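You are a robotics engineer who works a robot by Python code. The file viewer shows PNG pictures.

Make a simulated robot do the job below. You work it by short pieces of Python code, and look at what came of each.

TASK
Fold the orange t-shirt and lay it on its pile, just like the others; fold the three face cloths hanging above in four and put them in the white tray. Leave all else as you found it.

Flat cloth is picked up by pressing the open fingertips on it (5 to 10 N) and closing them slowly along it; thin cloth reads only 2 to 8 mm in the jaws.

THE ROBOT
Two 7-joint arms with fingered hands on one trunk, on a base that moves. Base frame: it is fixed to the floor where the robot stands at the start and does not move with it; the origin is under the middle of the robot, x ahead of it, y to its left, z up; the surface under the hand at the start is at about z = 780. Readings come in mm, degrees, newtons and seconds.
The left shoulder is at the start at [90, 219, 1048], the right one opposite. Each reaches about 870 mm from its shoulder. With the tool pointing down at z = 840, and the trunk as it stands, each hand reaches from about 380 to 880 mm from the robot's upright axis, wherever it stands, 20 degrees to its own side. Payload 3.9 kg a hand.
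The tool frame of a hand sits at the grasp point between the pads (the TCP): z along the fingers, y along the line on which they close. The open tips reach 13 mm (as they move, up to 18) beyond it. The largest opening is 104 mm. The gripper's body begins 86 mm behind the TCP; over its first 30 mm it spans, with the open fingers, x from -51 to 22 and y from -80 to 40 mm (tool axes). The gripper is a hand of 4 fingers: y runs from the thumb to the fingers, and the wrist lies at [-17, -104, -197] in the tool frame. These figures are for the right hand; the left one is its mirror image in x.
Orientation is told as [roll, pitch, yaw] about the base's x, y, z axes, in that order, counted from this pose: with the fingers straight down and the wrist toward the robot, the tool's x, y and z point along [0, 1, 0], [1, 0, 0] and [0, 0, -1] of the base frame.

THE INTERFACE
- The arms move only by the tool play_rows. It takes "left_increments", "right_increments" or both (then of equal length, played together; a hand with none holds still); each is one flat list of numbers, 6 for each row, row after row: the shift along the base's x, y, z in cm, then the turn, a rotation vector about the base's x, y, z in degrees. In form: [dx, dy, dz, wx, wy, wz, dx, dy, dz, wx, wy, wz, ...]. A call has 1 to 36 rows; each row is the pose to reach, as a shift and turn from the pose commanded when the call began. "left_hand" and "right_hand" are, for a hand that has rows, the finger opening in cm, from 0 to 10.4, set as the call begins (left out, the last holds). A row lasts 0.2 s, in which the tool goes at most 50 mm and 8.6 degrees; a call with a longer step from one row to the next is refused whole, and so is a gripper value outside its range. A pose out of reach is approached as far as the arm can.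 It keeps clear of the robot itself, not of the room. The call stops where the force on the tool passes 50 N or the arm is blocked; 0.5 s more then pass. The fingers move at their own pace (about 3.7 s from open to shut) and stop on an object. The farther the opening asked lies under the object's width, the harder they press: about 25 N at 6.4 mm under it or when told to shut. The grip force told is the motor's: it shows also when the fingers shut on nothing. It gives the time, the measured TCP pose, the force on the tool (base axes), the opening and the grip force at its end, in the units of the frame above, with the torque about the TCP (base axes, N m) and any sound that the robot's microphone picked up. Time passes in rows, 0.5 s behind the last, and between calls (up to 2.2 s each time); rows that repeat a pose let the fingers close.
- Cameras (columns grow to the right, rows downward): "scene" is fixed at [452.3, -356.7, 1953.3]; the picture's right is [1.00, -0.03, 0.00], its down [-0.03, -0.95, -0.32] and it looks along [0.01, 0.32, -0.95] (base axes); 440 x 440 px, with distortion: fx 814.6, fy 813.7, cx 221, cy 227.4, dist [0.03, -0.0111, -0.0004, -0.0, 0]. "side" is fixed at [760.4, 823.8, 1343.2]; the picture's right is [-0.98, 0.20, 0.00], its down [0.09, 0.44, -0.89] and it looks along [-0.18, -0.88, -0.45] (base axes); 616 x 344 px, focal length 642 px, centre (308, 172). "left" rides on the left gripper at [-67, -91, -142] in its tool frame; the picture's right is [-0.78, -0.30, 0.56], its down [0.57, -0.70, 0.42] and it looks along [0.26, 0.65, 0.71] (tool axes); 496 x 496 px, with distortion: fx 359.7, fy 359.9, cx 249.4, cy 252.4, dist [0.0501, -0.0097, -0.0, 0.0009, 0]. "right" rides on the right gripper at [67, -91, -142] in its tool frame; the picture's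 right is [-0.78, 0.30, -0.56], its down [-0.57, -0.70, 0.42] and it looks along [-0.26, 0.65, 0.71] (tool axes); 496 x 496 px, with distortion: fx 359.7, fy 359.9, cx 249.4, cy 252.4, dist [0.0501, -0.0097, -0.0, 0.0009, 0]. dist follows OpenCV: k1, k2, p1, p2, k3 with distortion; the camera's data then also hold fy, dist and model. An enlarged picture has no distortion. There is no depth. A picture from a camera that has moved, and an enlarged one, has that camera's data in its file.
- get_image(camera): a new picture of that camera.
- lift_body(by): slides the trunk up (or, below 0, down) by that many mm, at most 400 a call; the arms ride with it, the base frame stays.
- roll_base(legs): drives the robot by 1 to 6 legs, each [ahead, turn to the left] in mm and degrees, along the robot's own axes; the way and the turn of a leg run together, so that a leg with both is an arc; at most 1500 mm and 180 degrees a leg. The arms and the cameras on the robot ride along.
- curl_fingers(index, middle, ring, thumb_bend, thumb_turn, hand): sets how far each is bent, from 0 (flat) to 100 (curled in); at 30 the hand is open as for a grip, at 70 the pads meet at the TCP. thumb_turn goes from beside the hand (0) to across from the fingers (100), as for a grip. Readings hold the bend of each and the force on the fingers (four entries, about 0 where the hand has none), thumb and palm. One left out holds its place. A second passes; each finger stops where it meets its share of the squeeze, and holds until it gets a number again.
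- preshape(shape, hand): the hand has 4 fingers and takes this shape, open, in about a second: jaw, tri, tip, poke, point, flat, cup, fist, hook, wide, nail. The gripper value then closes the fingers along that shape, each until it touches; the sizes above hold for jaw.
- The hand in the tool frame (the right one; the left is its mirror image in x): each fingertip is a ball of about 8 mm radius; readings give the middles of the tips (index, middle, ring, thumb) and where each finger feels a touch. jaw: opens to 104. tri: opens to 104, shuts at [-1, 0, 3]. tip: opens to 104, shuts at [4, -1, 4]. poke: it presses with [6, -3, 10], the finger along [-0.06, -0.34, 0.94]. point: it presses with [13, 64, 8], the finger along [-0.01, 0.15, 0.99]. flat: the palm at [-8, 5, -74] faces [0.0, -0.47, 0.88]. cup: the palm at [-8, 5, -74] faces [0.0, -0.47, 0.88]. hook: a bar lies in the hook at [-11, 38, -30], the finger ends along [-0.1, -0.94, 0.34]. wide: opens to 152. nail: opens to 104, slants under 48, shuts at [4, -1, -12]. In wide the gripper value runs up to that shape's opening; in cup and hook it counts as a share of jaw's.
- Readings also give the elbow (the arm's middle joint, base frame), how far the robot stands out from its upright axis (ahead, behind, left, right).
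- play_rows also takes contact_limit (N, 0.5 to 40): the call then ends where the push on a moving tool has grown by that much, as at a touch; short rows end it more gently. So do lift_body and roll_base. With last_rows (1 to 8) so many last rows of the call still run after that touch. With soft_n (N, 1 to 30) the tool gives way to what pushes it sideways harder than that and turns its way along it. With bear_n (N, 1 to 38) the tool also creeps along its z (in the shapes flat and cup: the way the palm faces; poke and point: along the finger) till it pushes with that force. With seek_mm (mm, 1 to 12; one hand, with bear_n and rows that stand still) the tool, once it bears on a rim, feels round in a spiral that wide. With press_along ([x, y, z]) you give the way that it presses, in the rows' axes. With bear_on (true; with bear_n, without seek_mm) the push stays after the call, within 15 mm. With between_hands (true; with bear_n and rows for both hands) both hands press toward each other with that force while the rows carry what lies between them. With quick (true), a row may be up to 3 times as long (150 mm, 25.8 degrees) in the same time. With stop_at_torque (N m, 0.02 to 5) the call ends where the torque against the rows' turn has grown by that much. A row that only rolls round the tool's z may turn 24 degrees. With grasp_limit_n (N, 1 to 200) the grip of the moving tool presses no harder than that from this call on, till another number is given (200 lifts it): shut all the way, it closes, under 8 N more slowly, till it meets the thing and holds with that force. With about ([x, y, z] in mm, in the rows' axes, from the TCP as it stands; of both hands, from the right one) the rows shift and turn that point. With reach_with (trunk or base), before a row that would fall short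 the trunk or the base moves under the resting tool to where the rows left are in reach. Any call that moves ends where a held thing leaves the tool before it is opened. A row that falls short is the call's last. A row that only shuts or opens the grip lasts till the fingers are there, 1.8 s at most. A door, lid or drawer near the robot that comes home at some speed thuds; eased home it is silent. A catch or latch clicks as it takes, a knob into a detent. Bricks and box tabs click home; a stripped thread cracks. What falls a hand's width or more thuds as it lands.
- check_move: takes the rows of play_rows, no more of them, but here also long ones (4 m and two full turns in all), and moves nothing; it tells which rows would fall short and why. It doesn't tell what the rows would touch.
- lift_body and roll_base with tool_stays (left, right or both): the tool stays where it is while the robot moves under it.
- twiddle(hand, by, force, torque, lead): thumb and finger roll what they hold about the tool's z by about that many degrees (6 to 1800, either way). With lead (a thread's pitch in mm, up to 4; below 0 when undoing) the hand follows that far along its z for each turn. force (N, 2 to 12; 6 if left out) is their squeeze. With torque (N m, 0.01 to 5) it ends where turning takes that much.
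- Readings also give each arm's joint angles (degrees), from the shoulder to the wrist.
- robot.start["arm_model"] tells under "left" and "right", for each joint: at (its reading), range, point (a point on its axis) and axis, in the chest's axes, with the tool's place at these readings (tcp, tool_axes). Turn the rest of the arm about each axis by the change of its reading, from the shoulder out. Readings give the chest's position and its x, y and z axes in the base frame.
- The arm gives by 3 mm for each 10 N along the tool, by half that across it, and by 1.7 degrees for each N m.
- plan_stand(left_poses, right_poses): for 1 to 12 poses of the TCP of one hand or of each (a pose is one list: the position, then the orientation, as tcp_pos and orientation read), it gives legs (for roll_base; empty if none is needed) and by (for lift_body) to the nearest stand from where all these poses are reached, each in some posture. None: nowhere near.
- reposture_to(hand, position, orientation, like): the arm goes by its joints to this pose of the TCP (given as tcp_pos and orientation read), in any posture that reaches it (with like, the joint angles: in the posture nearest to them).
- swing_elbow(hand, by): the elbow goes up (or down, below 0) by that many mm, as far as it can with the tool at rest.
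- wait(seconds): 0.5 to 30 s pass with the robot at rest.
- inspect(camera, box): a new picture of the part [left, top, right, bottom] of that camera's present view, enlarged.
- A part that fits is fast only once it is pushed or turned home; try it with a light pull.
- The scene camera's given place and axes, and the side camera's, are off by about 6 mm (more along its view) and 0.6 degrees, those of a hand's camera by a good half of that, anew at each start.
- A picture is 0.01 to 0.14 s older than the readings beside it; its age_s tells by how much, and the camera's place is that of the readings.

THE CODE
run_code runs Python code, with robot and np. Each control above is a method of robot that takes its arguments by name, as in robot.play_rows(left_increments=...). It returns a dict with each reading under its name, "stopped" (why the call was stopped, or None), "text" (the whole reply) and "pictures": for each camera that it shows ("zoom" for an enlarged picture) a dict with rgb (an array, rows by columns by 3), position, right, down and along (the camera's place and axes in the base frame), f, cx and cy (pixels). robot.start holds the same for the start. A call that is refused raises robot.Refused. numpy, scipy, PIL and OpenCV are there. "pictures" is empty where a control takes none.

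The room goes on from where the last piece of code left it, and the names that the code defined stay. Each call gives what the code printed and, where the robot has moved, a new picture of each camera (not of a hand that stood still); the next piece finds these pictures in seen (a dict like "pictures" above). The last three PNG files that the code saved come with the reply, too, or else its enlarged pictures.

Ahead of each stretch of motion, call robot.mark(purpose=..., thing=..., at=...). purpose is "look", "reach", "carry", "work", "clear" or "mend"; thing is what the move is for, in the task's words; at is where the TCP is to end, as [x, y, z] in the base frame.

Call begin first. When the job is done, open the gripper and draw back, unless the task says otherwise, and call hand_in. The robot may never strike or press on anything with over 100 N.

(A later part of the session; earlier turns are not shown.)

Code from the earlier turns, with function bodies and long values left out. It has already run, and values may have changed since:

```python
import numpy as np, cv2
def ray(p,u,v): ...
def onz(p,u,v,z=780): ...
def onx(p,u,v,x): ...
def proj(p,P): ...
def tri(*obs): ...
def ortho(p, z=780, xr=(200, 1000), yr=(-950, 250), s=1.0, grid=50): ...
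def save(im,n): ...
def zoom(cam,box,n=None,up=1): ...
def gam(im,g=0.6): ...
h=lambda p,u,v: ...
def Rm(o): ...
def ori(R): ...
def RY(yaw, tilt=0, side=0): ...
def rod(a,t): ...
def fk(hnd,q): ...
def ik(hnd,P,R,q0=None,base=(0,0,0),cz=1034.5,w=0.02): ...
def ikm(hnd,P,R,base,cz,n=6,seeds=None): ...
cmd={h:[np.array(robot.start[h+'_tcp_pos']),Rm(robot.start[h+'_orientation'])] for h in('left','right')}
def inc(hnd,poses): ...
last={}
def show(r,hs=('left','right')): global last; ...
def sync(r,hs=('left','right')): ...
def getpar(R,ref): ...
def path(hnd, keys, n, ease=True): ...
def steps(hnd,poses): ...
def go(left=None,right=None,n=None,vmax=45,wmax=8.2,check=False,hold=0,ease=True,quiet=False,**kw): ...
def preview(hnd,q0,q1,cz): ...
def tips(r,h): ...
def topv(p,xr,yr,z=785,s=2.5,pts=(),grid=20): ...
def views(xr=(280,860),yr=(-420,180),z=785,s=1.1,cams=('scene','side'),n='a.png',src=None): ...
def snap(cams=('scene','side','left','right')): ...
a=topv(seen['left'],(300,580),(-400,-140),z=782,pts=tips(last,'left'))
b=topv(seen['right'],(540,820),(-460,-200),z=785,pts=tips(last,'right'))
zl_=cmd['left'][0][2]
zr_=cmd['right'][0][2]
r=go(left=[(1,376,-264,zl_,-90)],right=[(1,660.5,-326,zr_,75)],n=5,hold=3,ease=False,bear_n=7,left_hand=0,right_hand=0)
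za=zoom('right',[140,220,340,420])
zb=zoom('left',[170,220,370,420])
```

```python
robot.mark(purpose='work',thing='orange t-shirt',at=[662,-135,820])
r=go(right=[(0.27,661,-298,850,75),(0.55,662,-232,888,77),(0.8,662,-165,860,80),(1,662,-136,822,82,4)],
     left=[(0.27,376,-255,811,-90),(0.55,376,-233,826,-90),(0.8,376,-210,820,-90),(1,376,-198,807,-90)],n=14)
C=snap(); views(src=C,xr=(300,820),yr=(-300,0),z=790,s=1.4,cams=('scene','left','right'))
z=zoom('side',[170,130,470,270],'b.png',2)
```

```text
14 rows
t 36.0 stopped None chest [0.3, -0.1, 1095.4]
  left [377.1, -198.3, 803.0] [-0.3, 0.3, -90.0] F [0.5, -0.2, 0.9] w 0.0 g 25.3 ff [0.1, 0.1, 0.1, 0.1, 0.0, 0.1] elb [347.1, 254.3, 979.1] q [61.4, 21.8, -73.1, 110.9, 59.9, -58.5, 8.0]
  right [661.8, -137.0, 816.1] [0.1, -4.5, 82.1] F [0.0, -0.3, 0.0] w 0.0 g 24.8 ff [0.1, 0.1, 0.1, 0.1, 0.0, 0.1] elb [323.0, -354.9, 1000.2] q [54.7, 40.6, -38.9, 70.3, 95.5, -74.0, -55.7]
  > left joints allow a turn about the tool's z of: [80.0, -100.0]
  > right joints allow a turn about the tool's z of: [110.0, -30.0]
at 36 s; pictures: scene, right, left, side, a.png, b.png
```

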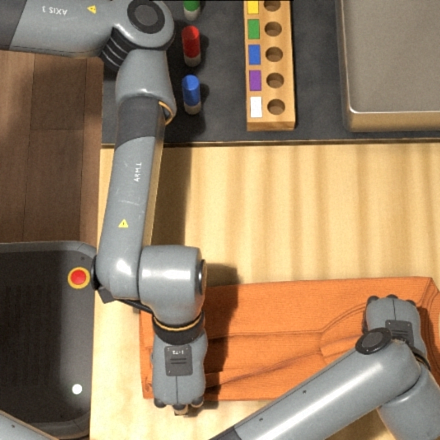

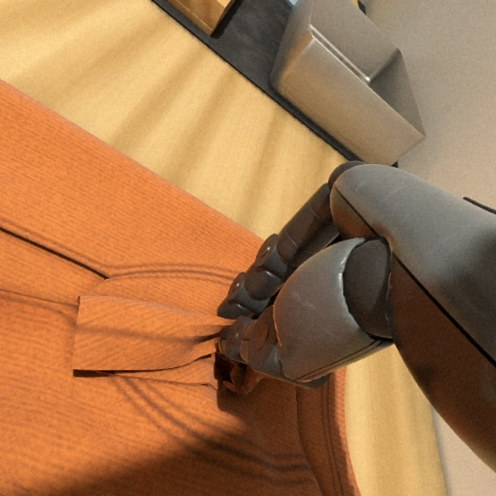

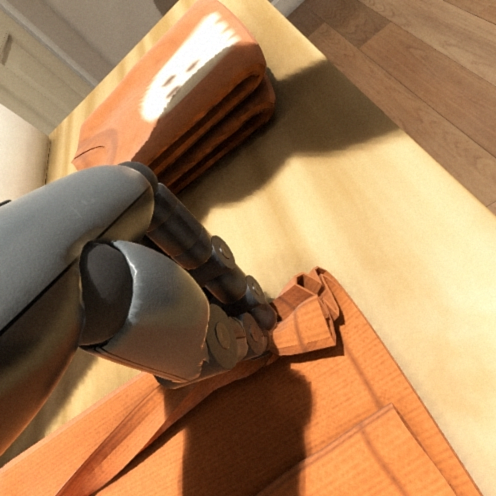

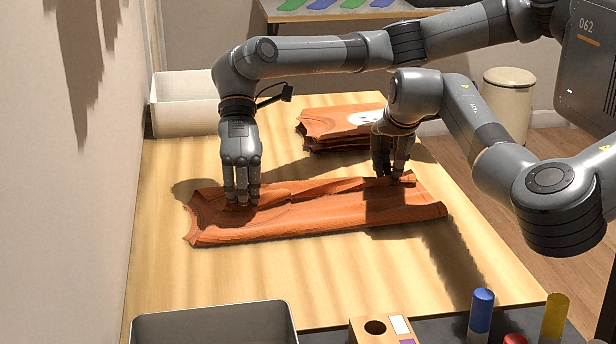

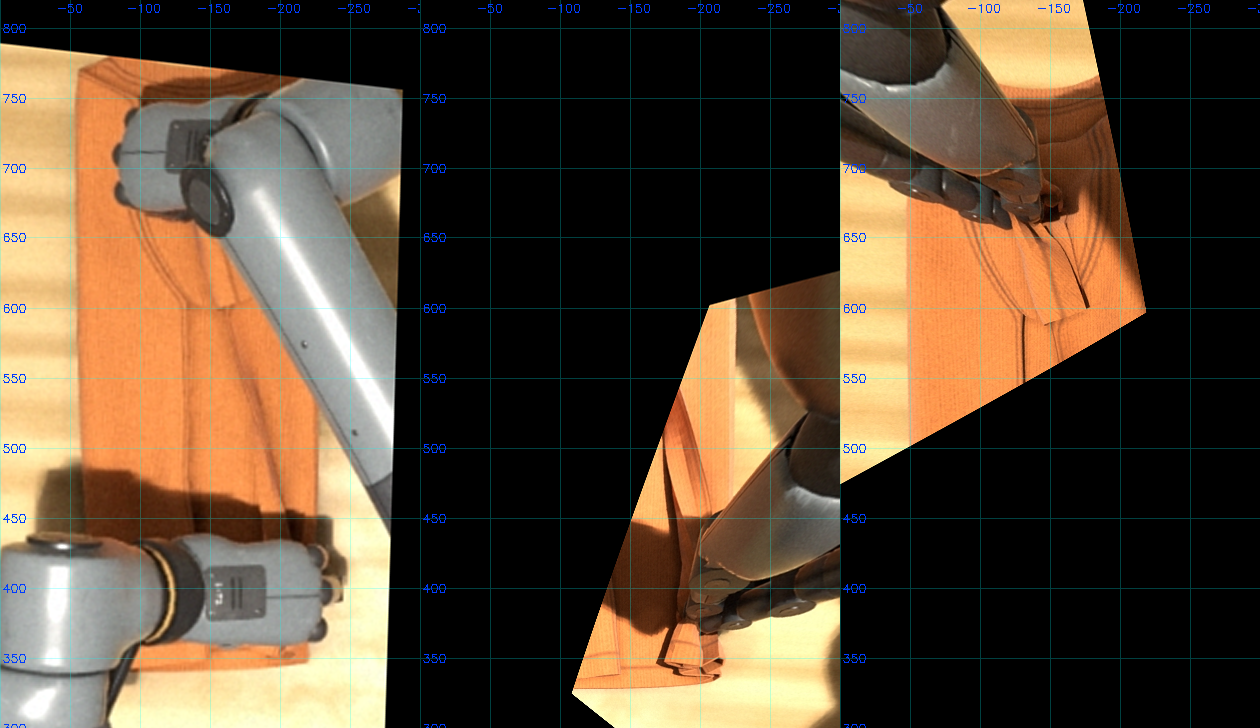

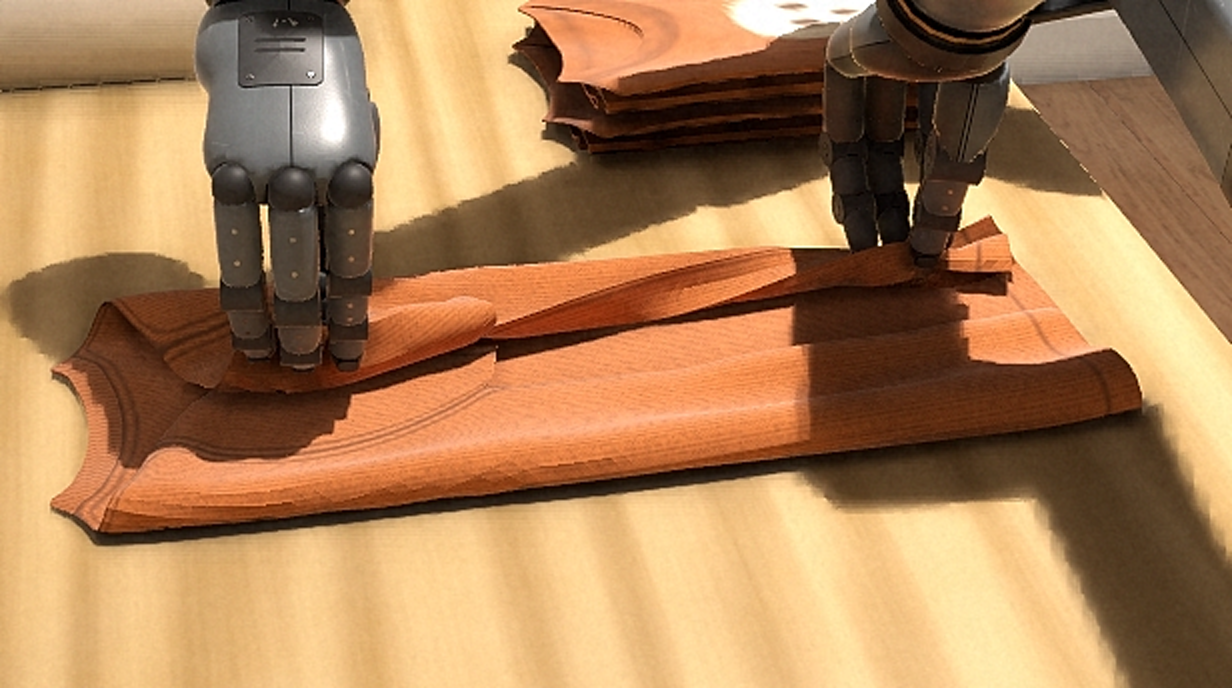

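```python
sync(last)
r=go(right=[(1,655,-139,817,84,9)],left=[(1,376,-200,805,-90,-8)],n=5,hold=1,left_hand=2.8,right_hand=3.6)
C=snap(); views(src=C,xr=(300,820),yr=(-300,0),z=797,s=1.4,cams=('scene','left','right'))
za=zoom('right',[50,220,330,480]); zb=zoom('left',[120,200,400,480]); save(np.hstack([gam(za['rgb']),gam(zb['rgb'])]),'c.png')
z=zoom('side',[170,130,470,270],'b.png',2)
```

```text
5 rows
t 37.5 stopped None chest [0.2, -0.1, 1095.3]
  left [375.6, -200.7, 804.7] [-0.1, 7.7, -90.0] F [0.1, 0.1, -0.3] w 26.6 g 0.0 ff [0.1, 0.1, 0.0, 0.0, 0.0, 0.0] elb [357.0, 227.0, 994.9] q [66.2, 17.7, -73.7, 107.0, 63.1, -65.2, 9.8]
  right [655.9, -139.3, 817.9] [0.0, -8.9, 84.0] F [0.4, -0.4, -0.3] w 35.8 g 0.1 ff [0.0, 0.0, 0.0, 0.0, 0.0, 0.0] elb [316.1, -361.0, 994.1] q [52.6, 41.2, -36.0, 70.5, 99.0, -74.5, -59.9]
  > left joints allow a turn about the tool's z of: [70.0, -100.0]
  > right joints allow a turn about the tool's z of: [90.0, -40.0]
at 38 s; pictures: scene, right, left, side, a.png, c.png, b.png
```

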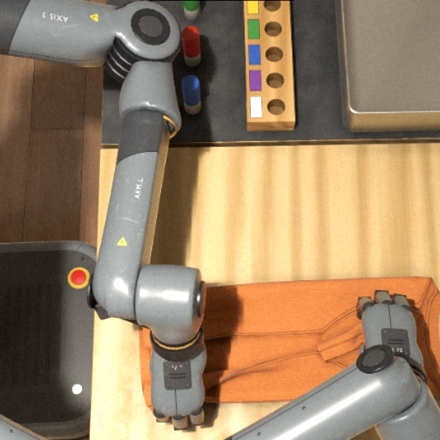

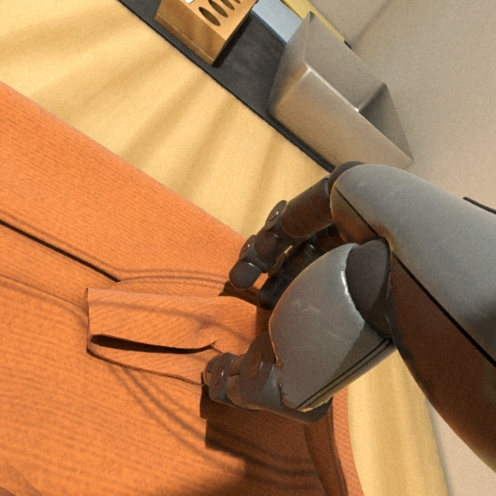

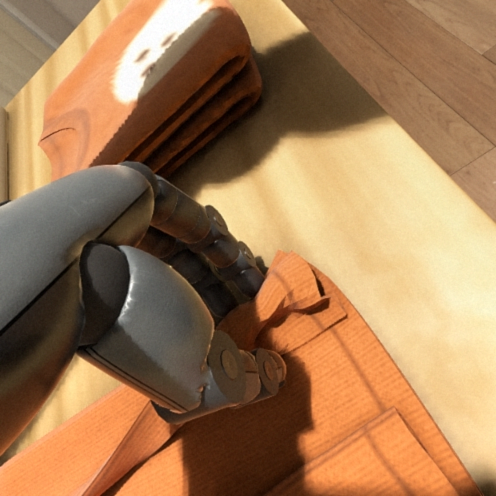

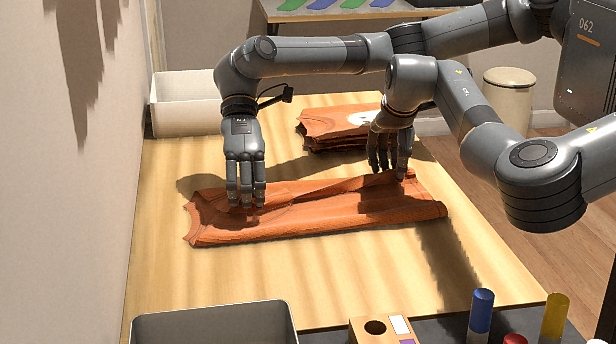

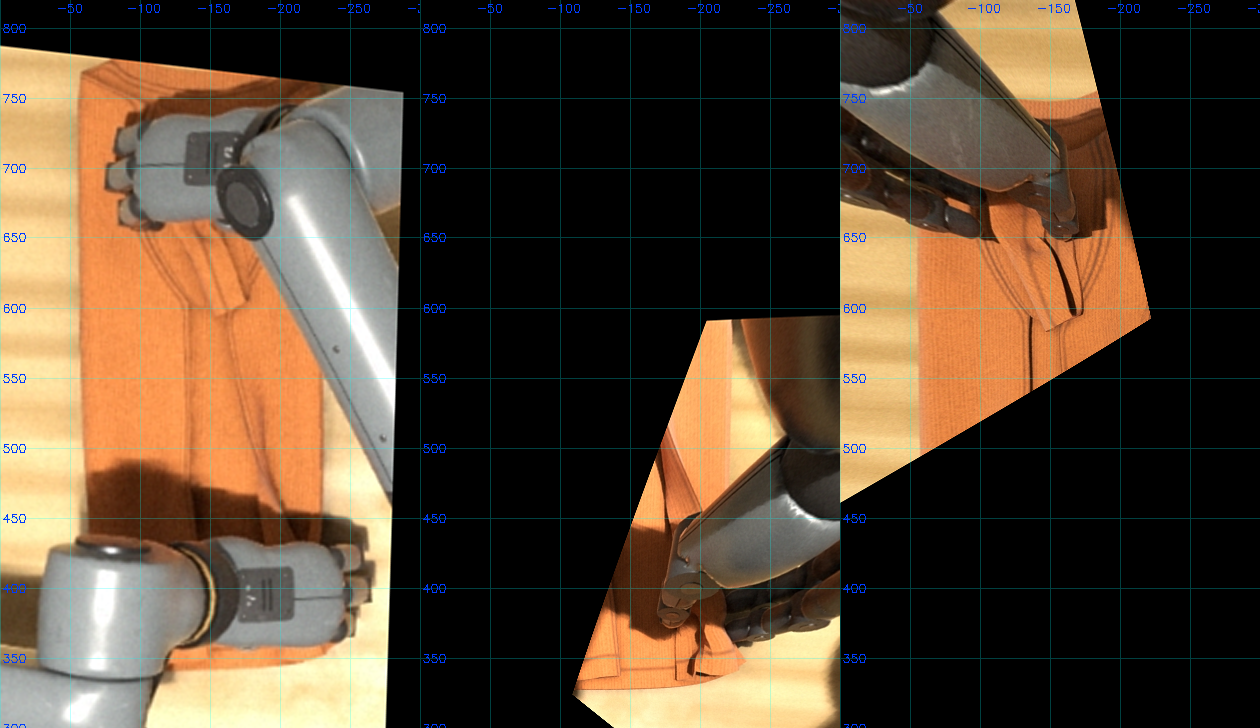

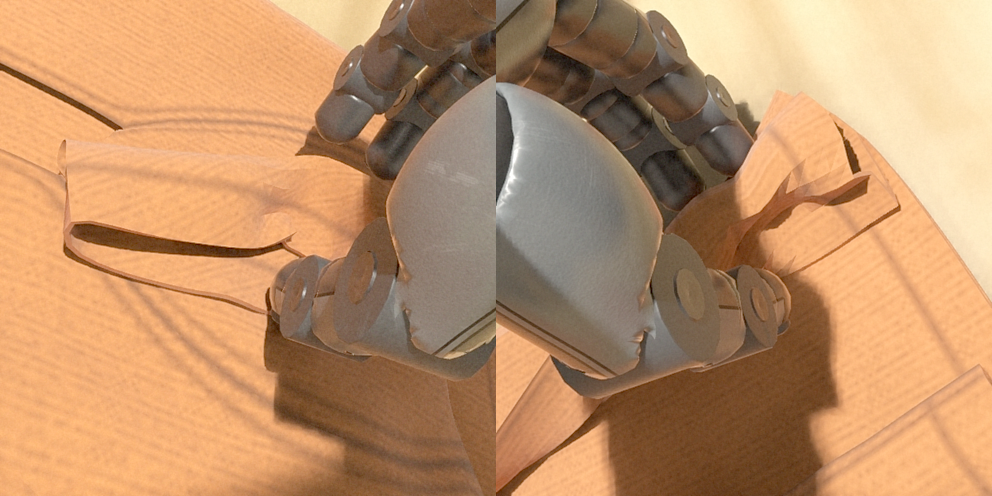

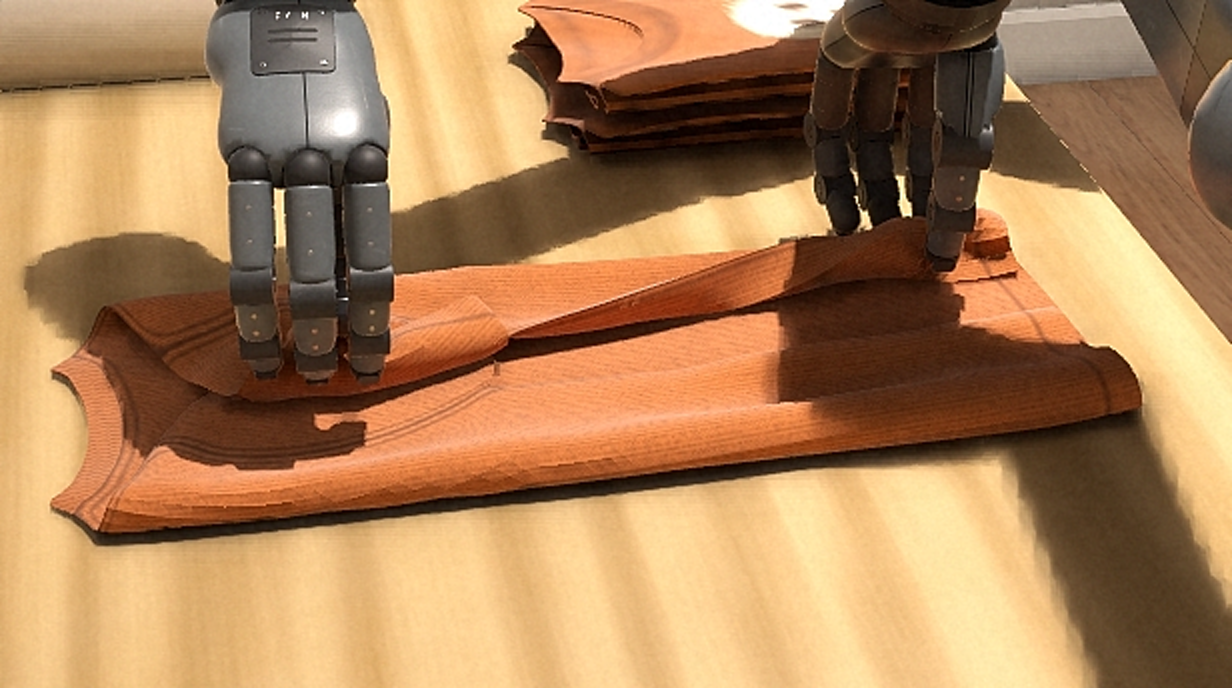

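```python
robot.mark(purpose='work',thing='orange t-shirt',at=[640,-55,850])
r=go(right=[(0.15,652,-136,813,85,10),(0.72,642,-62,813,86,11),(1,636,-62,852,84,6)],
     left=[(0.15,378,-198,803,-90,-9),(0.72,380,-144,802,-90,-10),(1,380,-138,842,-88,-6)],n=14,ease=False)
C=snap(); views(src=C,xr=(300,820),yr=(-300,0),z=792,s=1.4,cams=('scene','left','right'))
z=zoom('side',[170,130,470,270],'b.png',2)
```

```text
14 rows
t 40.8 stopped None chest [0.2, 0.2, 1095.0]
  left [379.7, -137.7, 842.1] [-0.1, 6.0, -88.4] F [0.1, -0.2, -0.4] w 26.6 g 0.1 ff [0.0, 0.0, 0.0, 0.0, 0.1, 0.1] elb [351.0, 293.1, 1005.0] q [63.5, 30.6, -68.2, 120.5, 66.2, -67.4, 10.0]
  right [636.7, -61.9, 852.8] [0.3, -5.9, 83.9] F [0.1, -0.1, -0.2] w 35.8 g 0.0 ff [0.1, 0.0, 0.1, 0.0, 0.0, 0.0] elb [328.1, -347.0, 1003.1] q [56.2, 39.3, -40.6, 80.5, 94.1, -72.0, -45.0]
  > left joints allow a turn about the tool's z of: [70.0, -130.0]
  > right joints allow a turn about the tool's z of: [80.0, -50.0]
at 41 s; pictures: scene, right, left, side, a.png, b.png
```

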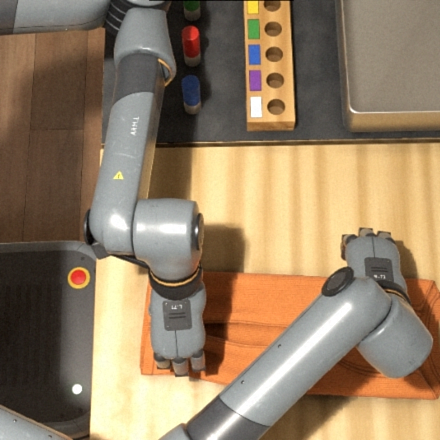

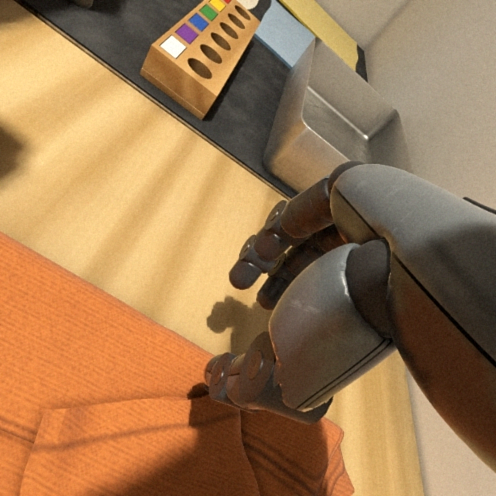

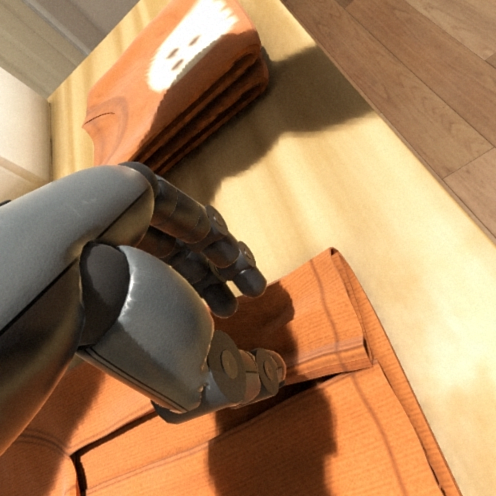

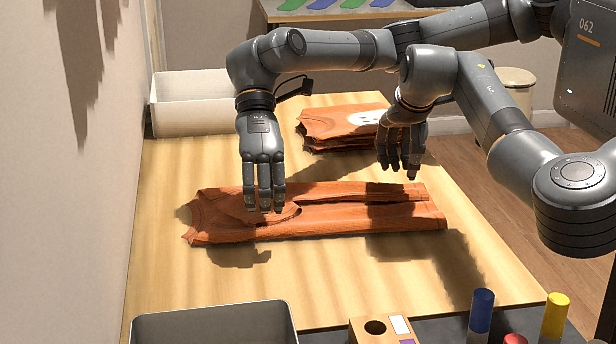

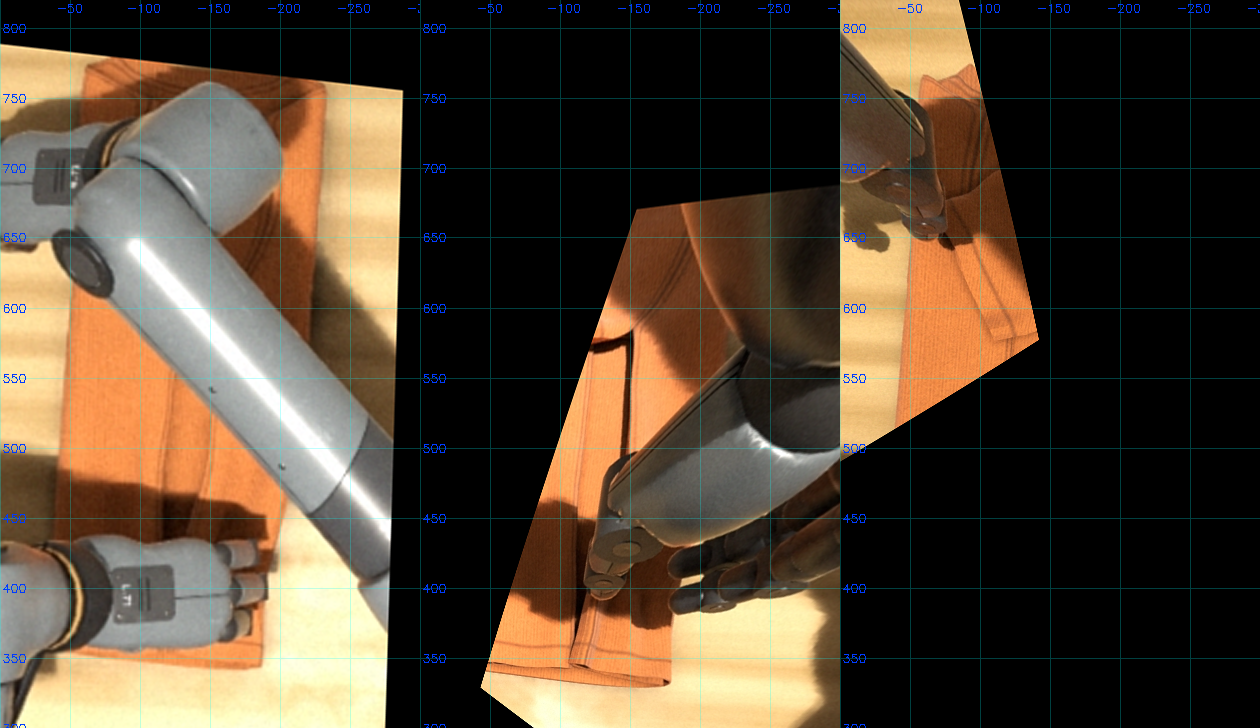

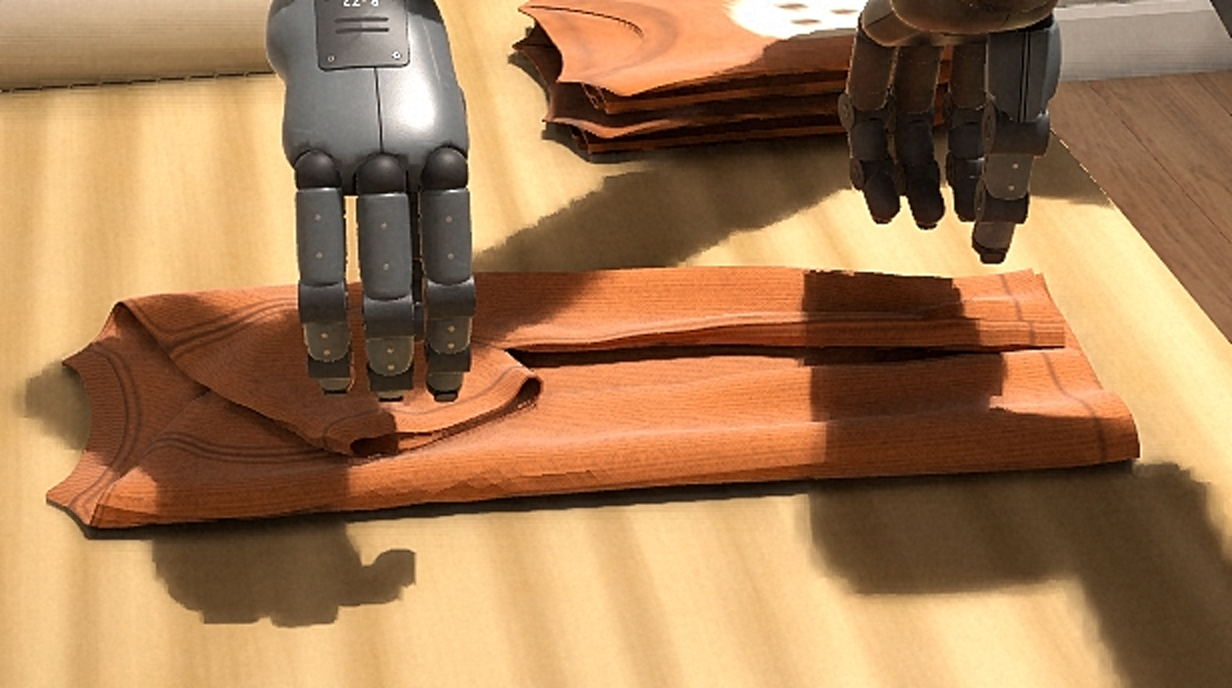

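```python
for cz in (1095,1150,1200):
  print(cz)
  for hnd,P,R in [('left',(362,-52,792),RY(-30,5)),('left',(735,-92,820),RY(-30,10)),('right',(352,-162,797),RY(20,5)),('right',(352,-162,797),RY(35,5)),('right',(352,-162,797),RY(50,5)),('right',(725,-198,825),RY(20,10)),
    ('left',(358,-108,792),RY(-5,5)),('left',(730,-145,820),RY(-5,10)),('right',(358,-108,797),RY(-5,5))]:
    q,e,pts,mar=ikm(hnd,P,R,(0,0,0),cz,3); print('  ',hnd,P,ori(R).round(),'err %.1f'%e,q.round(),pts[3].round())
for yl,yr in((-30,20),(-35,35),(-45,45)):
    c=robot.check_move(left_increments=inc('left',[((375,-30,860),RY(-50)),((362,-52,815),RY(yl,5)),((362,-52,792),RY(yl,5)),((550,-72,960),RY(yl,8)),((735,-92,820),RY(yl,10))]),
      right_increments=inc('right',[((520,-220,880),RY(55)),((352,-165,820),RY(yr,5)),((352,-162,797),RY(yr,5)),((540,-180,965),RY(yr,8)),((725,-198,825),RY(yr,10))]))
    print(yl,yr,c['text'].split('left fingertips')[0])
```

```text
1095
   left (362, -52, 792) [ -0.  -5. -30.] err 0.0 [ 24.  32. -71. 136.  -2. -85.  56.] [201. 344. 863.]
   left (735, -92, 820) [ -0. -10. -30.] err 0.0 [ 62.  12. -53.  61.  35. -49.  29.] [349. 207. 978.]
   right (352, -162, 797) [ 0. -5. 20.] err 25.3 [169. 122. 131. 143. -26. -32.  94.] [  75. -501. 1124.]
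   right (352, -162, 797) [ 0. -5. 35.] err 31.6 [ -18.  -22.  -12.  143.    1. -103.  -40.] [  24. -108.  832.]
   right (352, -162, 797) [ 0. -5. 50.] err 20.7 [ -13.  -22.   -3.  143.   15. -113.  -52.] [  46. -114.  827.]
   right (725, -198, 825) [  0. -10.  20.] err 0.0 [ 41.  44. -37.  87.  45. -52.  19.] [ 277. -386.  958.]
   left (358, -108, 792) [ 0. -5. -5.] err 0.0 [  12.    2.  -72.  117.  -28. -101.   62.] [139. 205. 813.]
   left (730, -145, 820) [  0. -10.  -5.] err 0.0 [ 71.  -2. -63.  44.  21. -58.  66.] [ 344.  127. 1003.]
   right (358, -108, 797) [ 0. -5. -5.] err 0.0 [-25.  10. -48. 143. -37. -84.  34.] [ -41. -244.  826.]
1150
   left (362, -52, 792) [ -0.  -5. -30.] err 0.0 [ 17.  32. -73. 129.  -8. -76.  55.] [170. 349. 906.]
   left (735, -92, 820) [ -0. -10. -30.] err 0.0 [ 60.   9. -55.  53.  33. -42.  29.] [ 340.  194. 1018.]
   right (352, -162, 797) [ 0. -5. 20.] err 2.8 [  85.   85. -146.  143.  -28.  -47.  118.] [ 213. -477. 1211.]
   right (352, -162, 797) [ 0. -5. 35.] err 0.2 [  49.   96. -107.  143.  -21.  -30.   90.] [ 145. -505. 1180.]
   right (352, -162, 797) [ 0. -5. 50.] err 0.0 [ 26.  97. -79. 143.   3. -18.  55.] [ 120. -510. 1167.]
   right (725, -198, 825) [  0. -10.  20.] err 0.0 [ 39.  41. -39.  82.  42. -46.  19.] [ 271. -377.  996.]
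   left (358, -108, 792) [ 0. -5. -5.] err 0.0 [ 27.  14. -82. 115. -14. -99.  83.] [213. 255. 896.]
   left (730, -145, 820) [  0. -10.  -5.] err 0.0 [ 70.  -6. -68.  33.  21. -50.  69.] [ 331.  107. 1047.]
   right (358, -108, 797) [ 0. -5. -5.] err 0.0 [-26.  18. -47. 137. -35. -75.  44.] [ -49. -285.  890.]
1200
   left (362, -52, 792) [ -0.  -5. -30.] err 0.0 [ 13.  31. -73. 122. -13. -68.  56.] [146. 347. 947.]
   left (735, -92, 820) [ -0. -10. -30.] err 0.0 [ 59.   4. -57.  43.  33. -34.  28.] [ 332.  172. 1060.]
   right (352, -162, 797) [ 0. -5. 20.] err 0.0 [  7.  80. -70. 138. -19. -46.  83.] [ 102. -502. 1124.]
   right (352, -162, 797) [ 0. -5. 35.] err 0.0 [ 30.  88. -91. 135. -24. -30.  88.] [ 142. -505. 1177.]
   right (352, -162, 797) [ 0. -5. 50.] err 0.0 [ 11.  86. -68. 136.   4. -20.  47.] [ 110. -508. 1159.]
   right (725, -198, 825) [  0. -10.  20.] err 0.0 [ 37.  38. -42.  76.  40. -40.  17.] [ 268. -364. 1032.]
   left (358, -108, 792) [ 0. -5. -5.] err 0.0 [ 23.  15. -83. 108. -18. -92.  85.] [195. 260. 938.]
   left (730, -145, 820) [  0. -10.  -5.] err 1.2 [  81.  -14. -128.   21.   73.  -33.   83.] [ 320.   74. 1112.]
   right (358, -108, 797) [ 0. -5. -5.] err 0.0 [ -5.  46. -62. 133. -26. -78.  78.] [  60. -412.  979.]
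-30 20 right hand would fall short: row 2, 3, 4 (row 2: joint 4 at its end (1 is at the shoulder); short by 98.0 mm and 18.0 degrees; another posture of the arm reaches the last pose; with reach_with the robot looks for a place from which the rows are in reach)

-35 35 right hand would fall short: row 2, 3, 4 (row 2: the arm would meet the robot's body; short by 67.0 mm and 7.0 degrees; another posture of the arm reaches the last pose; with reach_with the robot looks for a place from which the rows are in reach)

-45 45 right hand would fall short: row 2, 3, 4 (row 2: joint 4 at its end (1 is at the shoulder); short by 80.0 mm and 5.0 degrees; another posture of the arm reaches the last pose; with reach_with the robot looks for a place from which the rows are in reach)
at 41 s; pictures: scene, side
```

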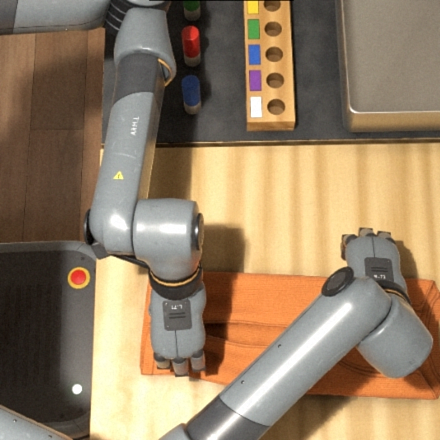

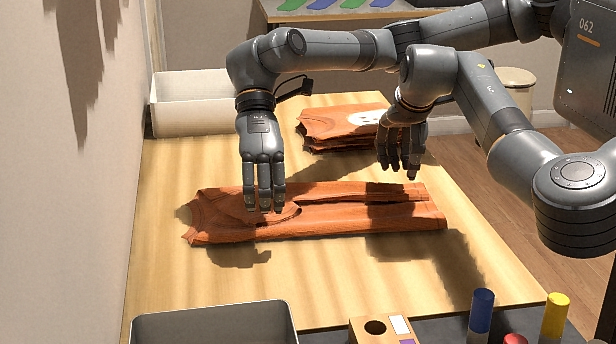

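```python
robot.mark(purpose='reach',thing='orange t-shirt',at=[365,-56,825])
r=robot.lift_body(by=120,tool_stays='both'); sync(r); show(r)
KL=[(0.35,385,-65,865,-62,0),(0.7,370,-48,858,-36,4),(1,365,-56,826,-30,6)]
KR=[(0.3,590,-180,880,62,4),(0.68,440,-205,875,32,5),(1,355,-161,830,20,6)]
go(left=KL,right=KR,check=True)
```

```text
t 43.1 stopped None chest [0.3, -0.0, 1212.2]
  left [379.3, -138.3, 841.2] [-0.1, 6.0, -88.5] F [-0.1, 0.0, -0.2] w 26.6 g 0.2 ff [0.0, 0.0, 0.0, 0.1, 0.0, 0.1] elb [329.1, 289.8, 1075.1] q [55.5, 27.7, -79.3, 111.5, 54.8, -56.5, 6.2]
  right [636.7, -62.5, 851.4] [0.4, -6.0, 84.0] F [0.3, 0.0, -0.1] w 35.8 g 0.0 ff [0.0, 0.0, 0.0, 0.0, 0.1, 0.0] elb [319.0, -325.0, 1081.1] q [50.7, 33.0, -45.2, 70.0, 92.1, -64.3, -56.3]
14 rows; every row is in reach
left fingertips at the last pose, as now bent (base frame): [[380.0, -75.0, 825.0], [390.0, -57.0, 825.0], [400.0, -40.0, 829.0], [346.0, -45.0, 822.0]]
right fingertips at the last pose, as now bent (base frame): [[376.0, -143.0, 830.0], [383.0, -162.0, 830.0], [390.0, -182.0, 834.0], [330.0, -170.0, 826.0]]
at 43 s; pictures: scene, side
```

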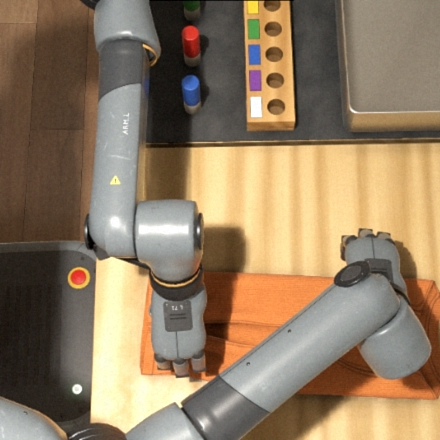

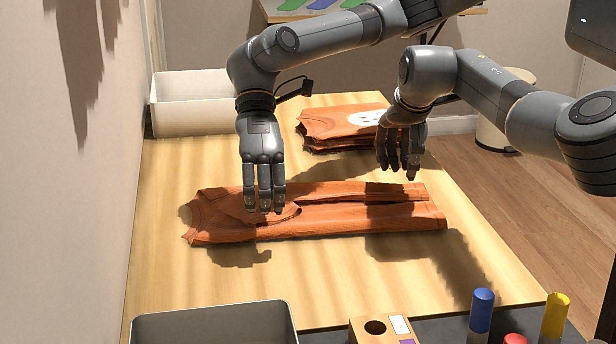

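```python
r=go(left=KL,right=KR,left_hand=4.0,right_hand=4.0)
C=snap()
a=topv(C['left'],(290,520),(-230,20),z=786,pts=np.vstack([tips(last,'left'),tips(last,'right')])); b=topv(C['right'],(290,520),(-230,20),z=790,pts=np.vstack([tips(last,'left'),tips(last,'right')]))
save(np.hstack([a,b]),'a.png')
views(src=C,xr=(300,820),yr=(-300,0),z=790,s=1.4,cams=('scene','side'),n='b.png')
```

```text
14 rows
t 46.4 stopped None chest [0.4, -0.2, 1214.6]
  left [365.2, -56.0, 826.9] [0.1, -5.8, -29.7] F [0.0, 0.1, 0.1] w 38.9 g 0.1 ff [0.0, 0.0, 0.0, 0.0, 0.0, 0.0] elb [191.0, 357.1, 985.0] q [22.3, 34.9, -78.6, 125.0, -10.0, -71.2, 63.8]
  right [354.6, -160.7, 830.9] [-0.3, -5.5, 20.0] F [0.0, -0.8, 0.2] w 39.6 g 0.0 ff [0.0, 0.0, 0.0, 0.0, 0.1, 0.0] elb [-23.0, -438.1, 1040.0] q [-25.6, 52.7, -36.3, 141.3, -5.7, -51.0, 40.5]
  > left joints allow a turn about the tool's z of: [280.0, -50.0]
  > right joints allow a turn about the tool's z of: [40.0, -290.0]
at 46 s; pictures: scene, right, left, side, a.png, b.png
```

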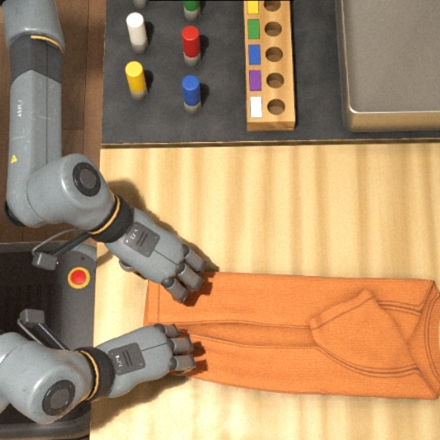

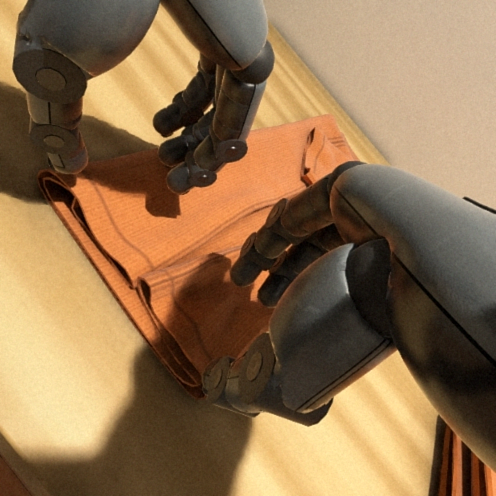

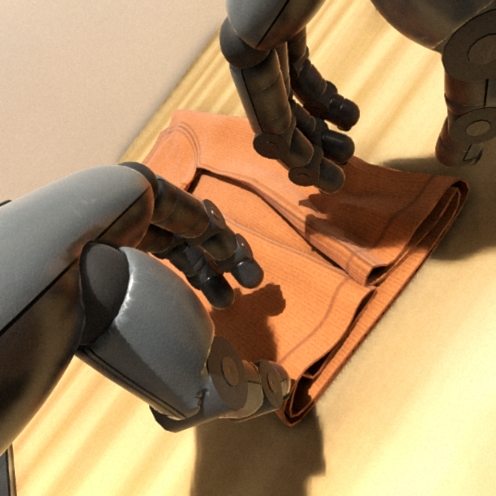

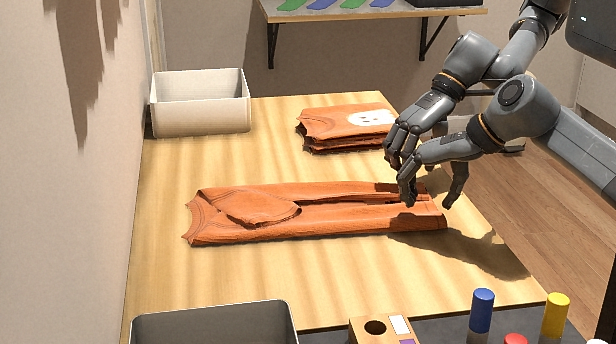

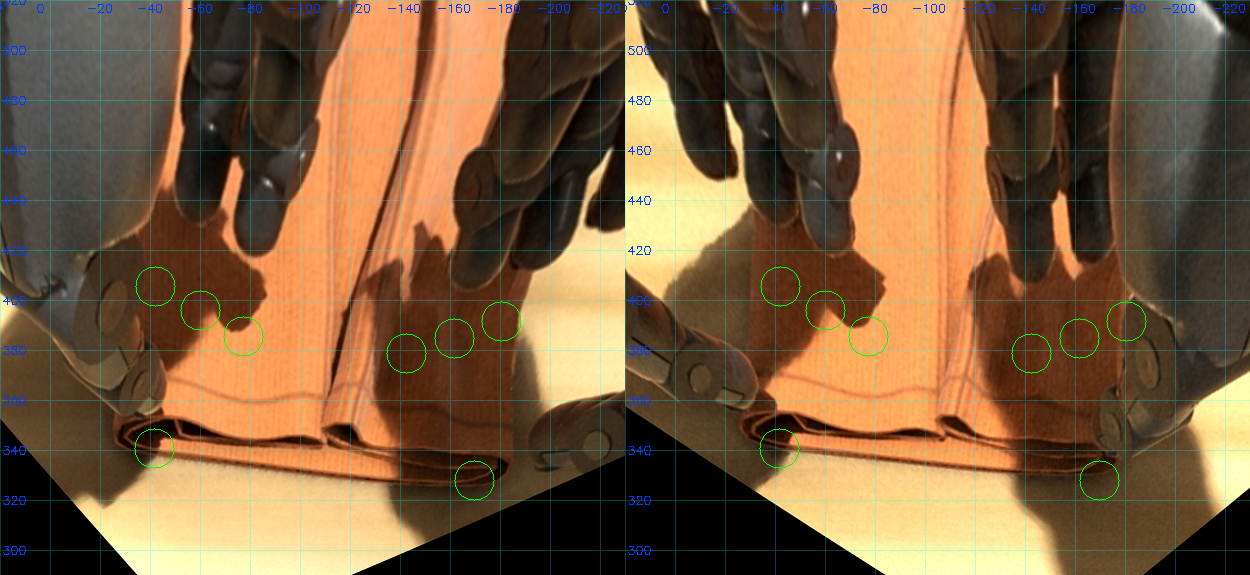

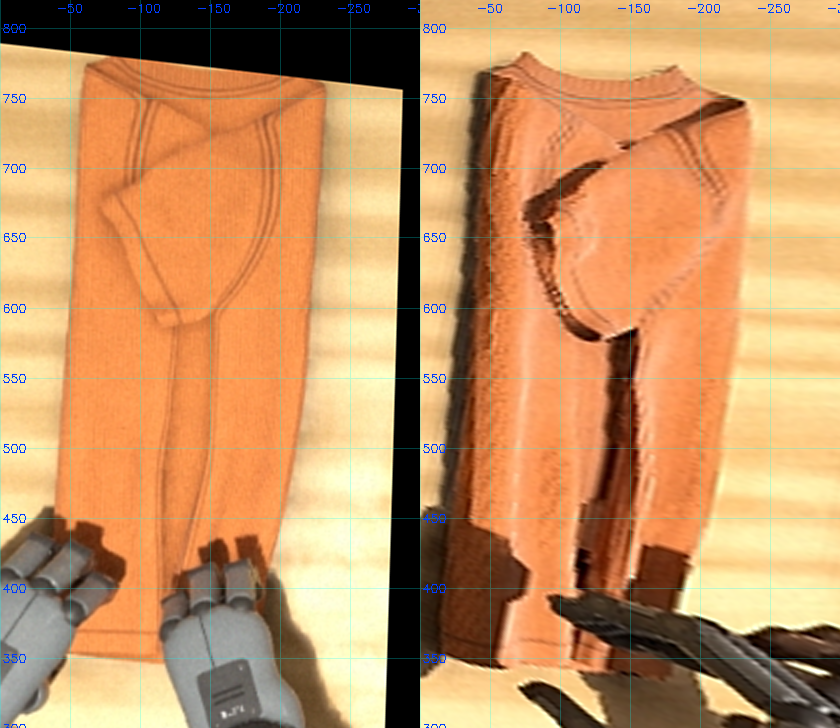

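```python
r=go(left=[(1,362,-57,805,-30,5)],right=[(1,354,-157,809,20,5)],n=3,hold=6,bear_n=7)
robot.mark(purpose='work',thing='orange t-shirt',at=[380,-66,792])
pl=cmd['left'][0]; pr=cmd['right'][0]
r=go(left=[(1,pl[0]+18,pl[1]-7,pl[2],-30,3)],right=[(1,pr[0]+19,pr[1]+4,pr[2],20,3)],n=5,hold=3,ease=False,bear_n=7,left_hand=0,right_hand=0)
```

```text
3 rows
t 48.7 stopped None chest [-1.3, 0.6, 1214.5]
  left [362.9, -57.7, 794.6] [0.0, -5.4, -29.8] F [-0.2, 1.5, 5.2] w 40.6 g 0.1 ff [0.0, 0.0, 0.1, 0.0, 0.0, 0.0] elb [181.9, 354.0, 979.1] q [20.6, 33.9, -79.7, 119.7, -12.3, -66.9, 65.0]
  right [354.2, -155.4, 795.3] [0.0, -4.9, 20.1] F [-0.9, -0.5, 8.1] w 39.1 g 0.0 ff [0.0, 0.0, 0.0, 0.0, 7.7, 0.0] elb [-22.9, -425.2, 1025.9] q [-24.6, 49.3, -38.9, 134.9, -7.8, -47.6, 40.3]
  > left joints allow a turn about the tool's z of: [80.0, -40.0]
  > right joints allow a turn about the tool's z of: [40.0, -300.0]
5 rows
t 50.8 stopped None chest [-1.2, 0.5, 1214.5]
  left [380.9, -65.9, 793.6] [0.1, -2.9, -29.8] F [-1.9, -1.2, 7.5] w 0.0 g 25.3 ff [0.1, 0.0, 0.0, 0.0, 0.0, 0.0] elb [199.0, 338.8, 979.0] q [23.5, 31.1, -77.8, 116.9, -6.1, -68.4, 62.5]
  right [374.6, -151.0, 795.3] [-0.5, -3.4, 20.0] F [1.7, 1.0, 6.8] w 0.0 g 24.6 ff [0.1, 0.0, 0.1, 0.1, 0.0, 0.0] elb [2.0, -422.0, 1013.9] q [-18.7, 47.9, -39.9, 133.2, -3.9, -52.0, 39.3]
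  > left joints allow a turn about the tool's z of: [220.0, -40.0]
  > right joints allow a turn about the tool's z of: [30.0, -220.0]
at 51 s; pictures: scene, right, left, side
```

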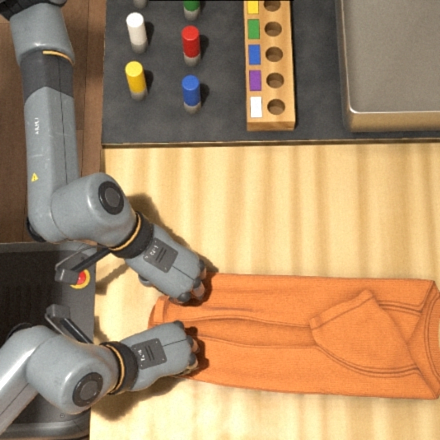

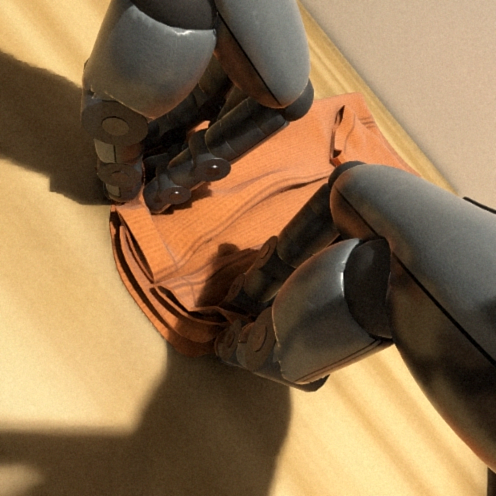

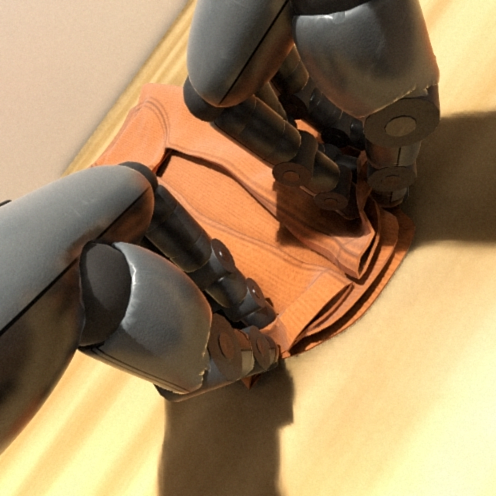

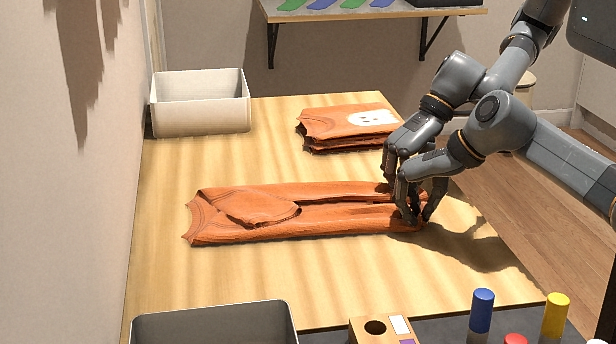

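```python
robot.mark(purpose='work',thing='orange t-shirt',at=[695,-91,835])
r=go(left=[(0.42,425,-65,868,-29,5),(1,560,-80,932,-27,8)],right=[(0.42,418,-163,872,19,5),(1,552,-182,937,17,8)],n=10)
z=zoom('side',[170,60,470,270],'b.png',2)
```

```text
10 rows
t 54.0 stopped None chest [0.1, 0.1, 1215.4]
  left [560.8, -78.0, 928.5] [0.2, -7.7, -26.9] F [-0.1, -1.0, -0.3] w 0.0 g 25.5 ff [0.0, 0.1, 0.1, 0.1, 0.0, 0.1] elb [296.0, 299.3, 1037.0] q [43.9, 26.2, -59.8, 106.1, 17.4, -70.0, 51.8]
  right [551.6, -182.9, 933.4] [0.2, -7.3, 17.0] F [0.1, 0.5, 0.2] w 0.0 g 25.3 ff [0.0, 0.1, 0.0, 0.0, 0.0, 0.1] elb [155.1, -431.1, 1029.9] q [12.6, 49.7, -27.3, 125.4, 28.2, -65.6, 33.8]
  > left joints allow a turn about the tool's z of: [210.0, -40.0]
  > right joints allow a turn about the tool's z of: [40.0, -220.0]
at 54 s; pictures: scene, right, left, side, b.png
```

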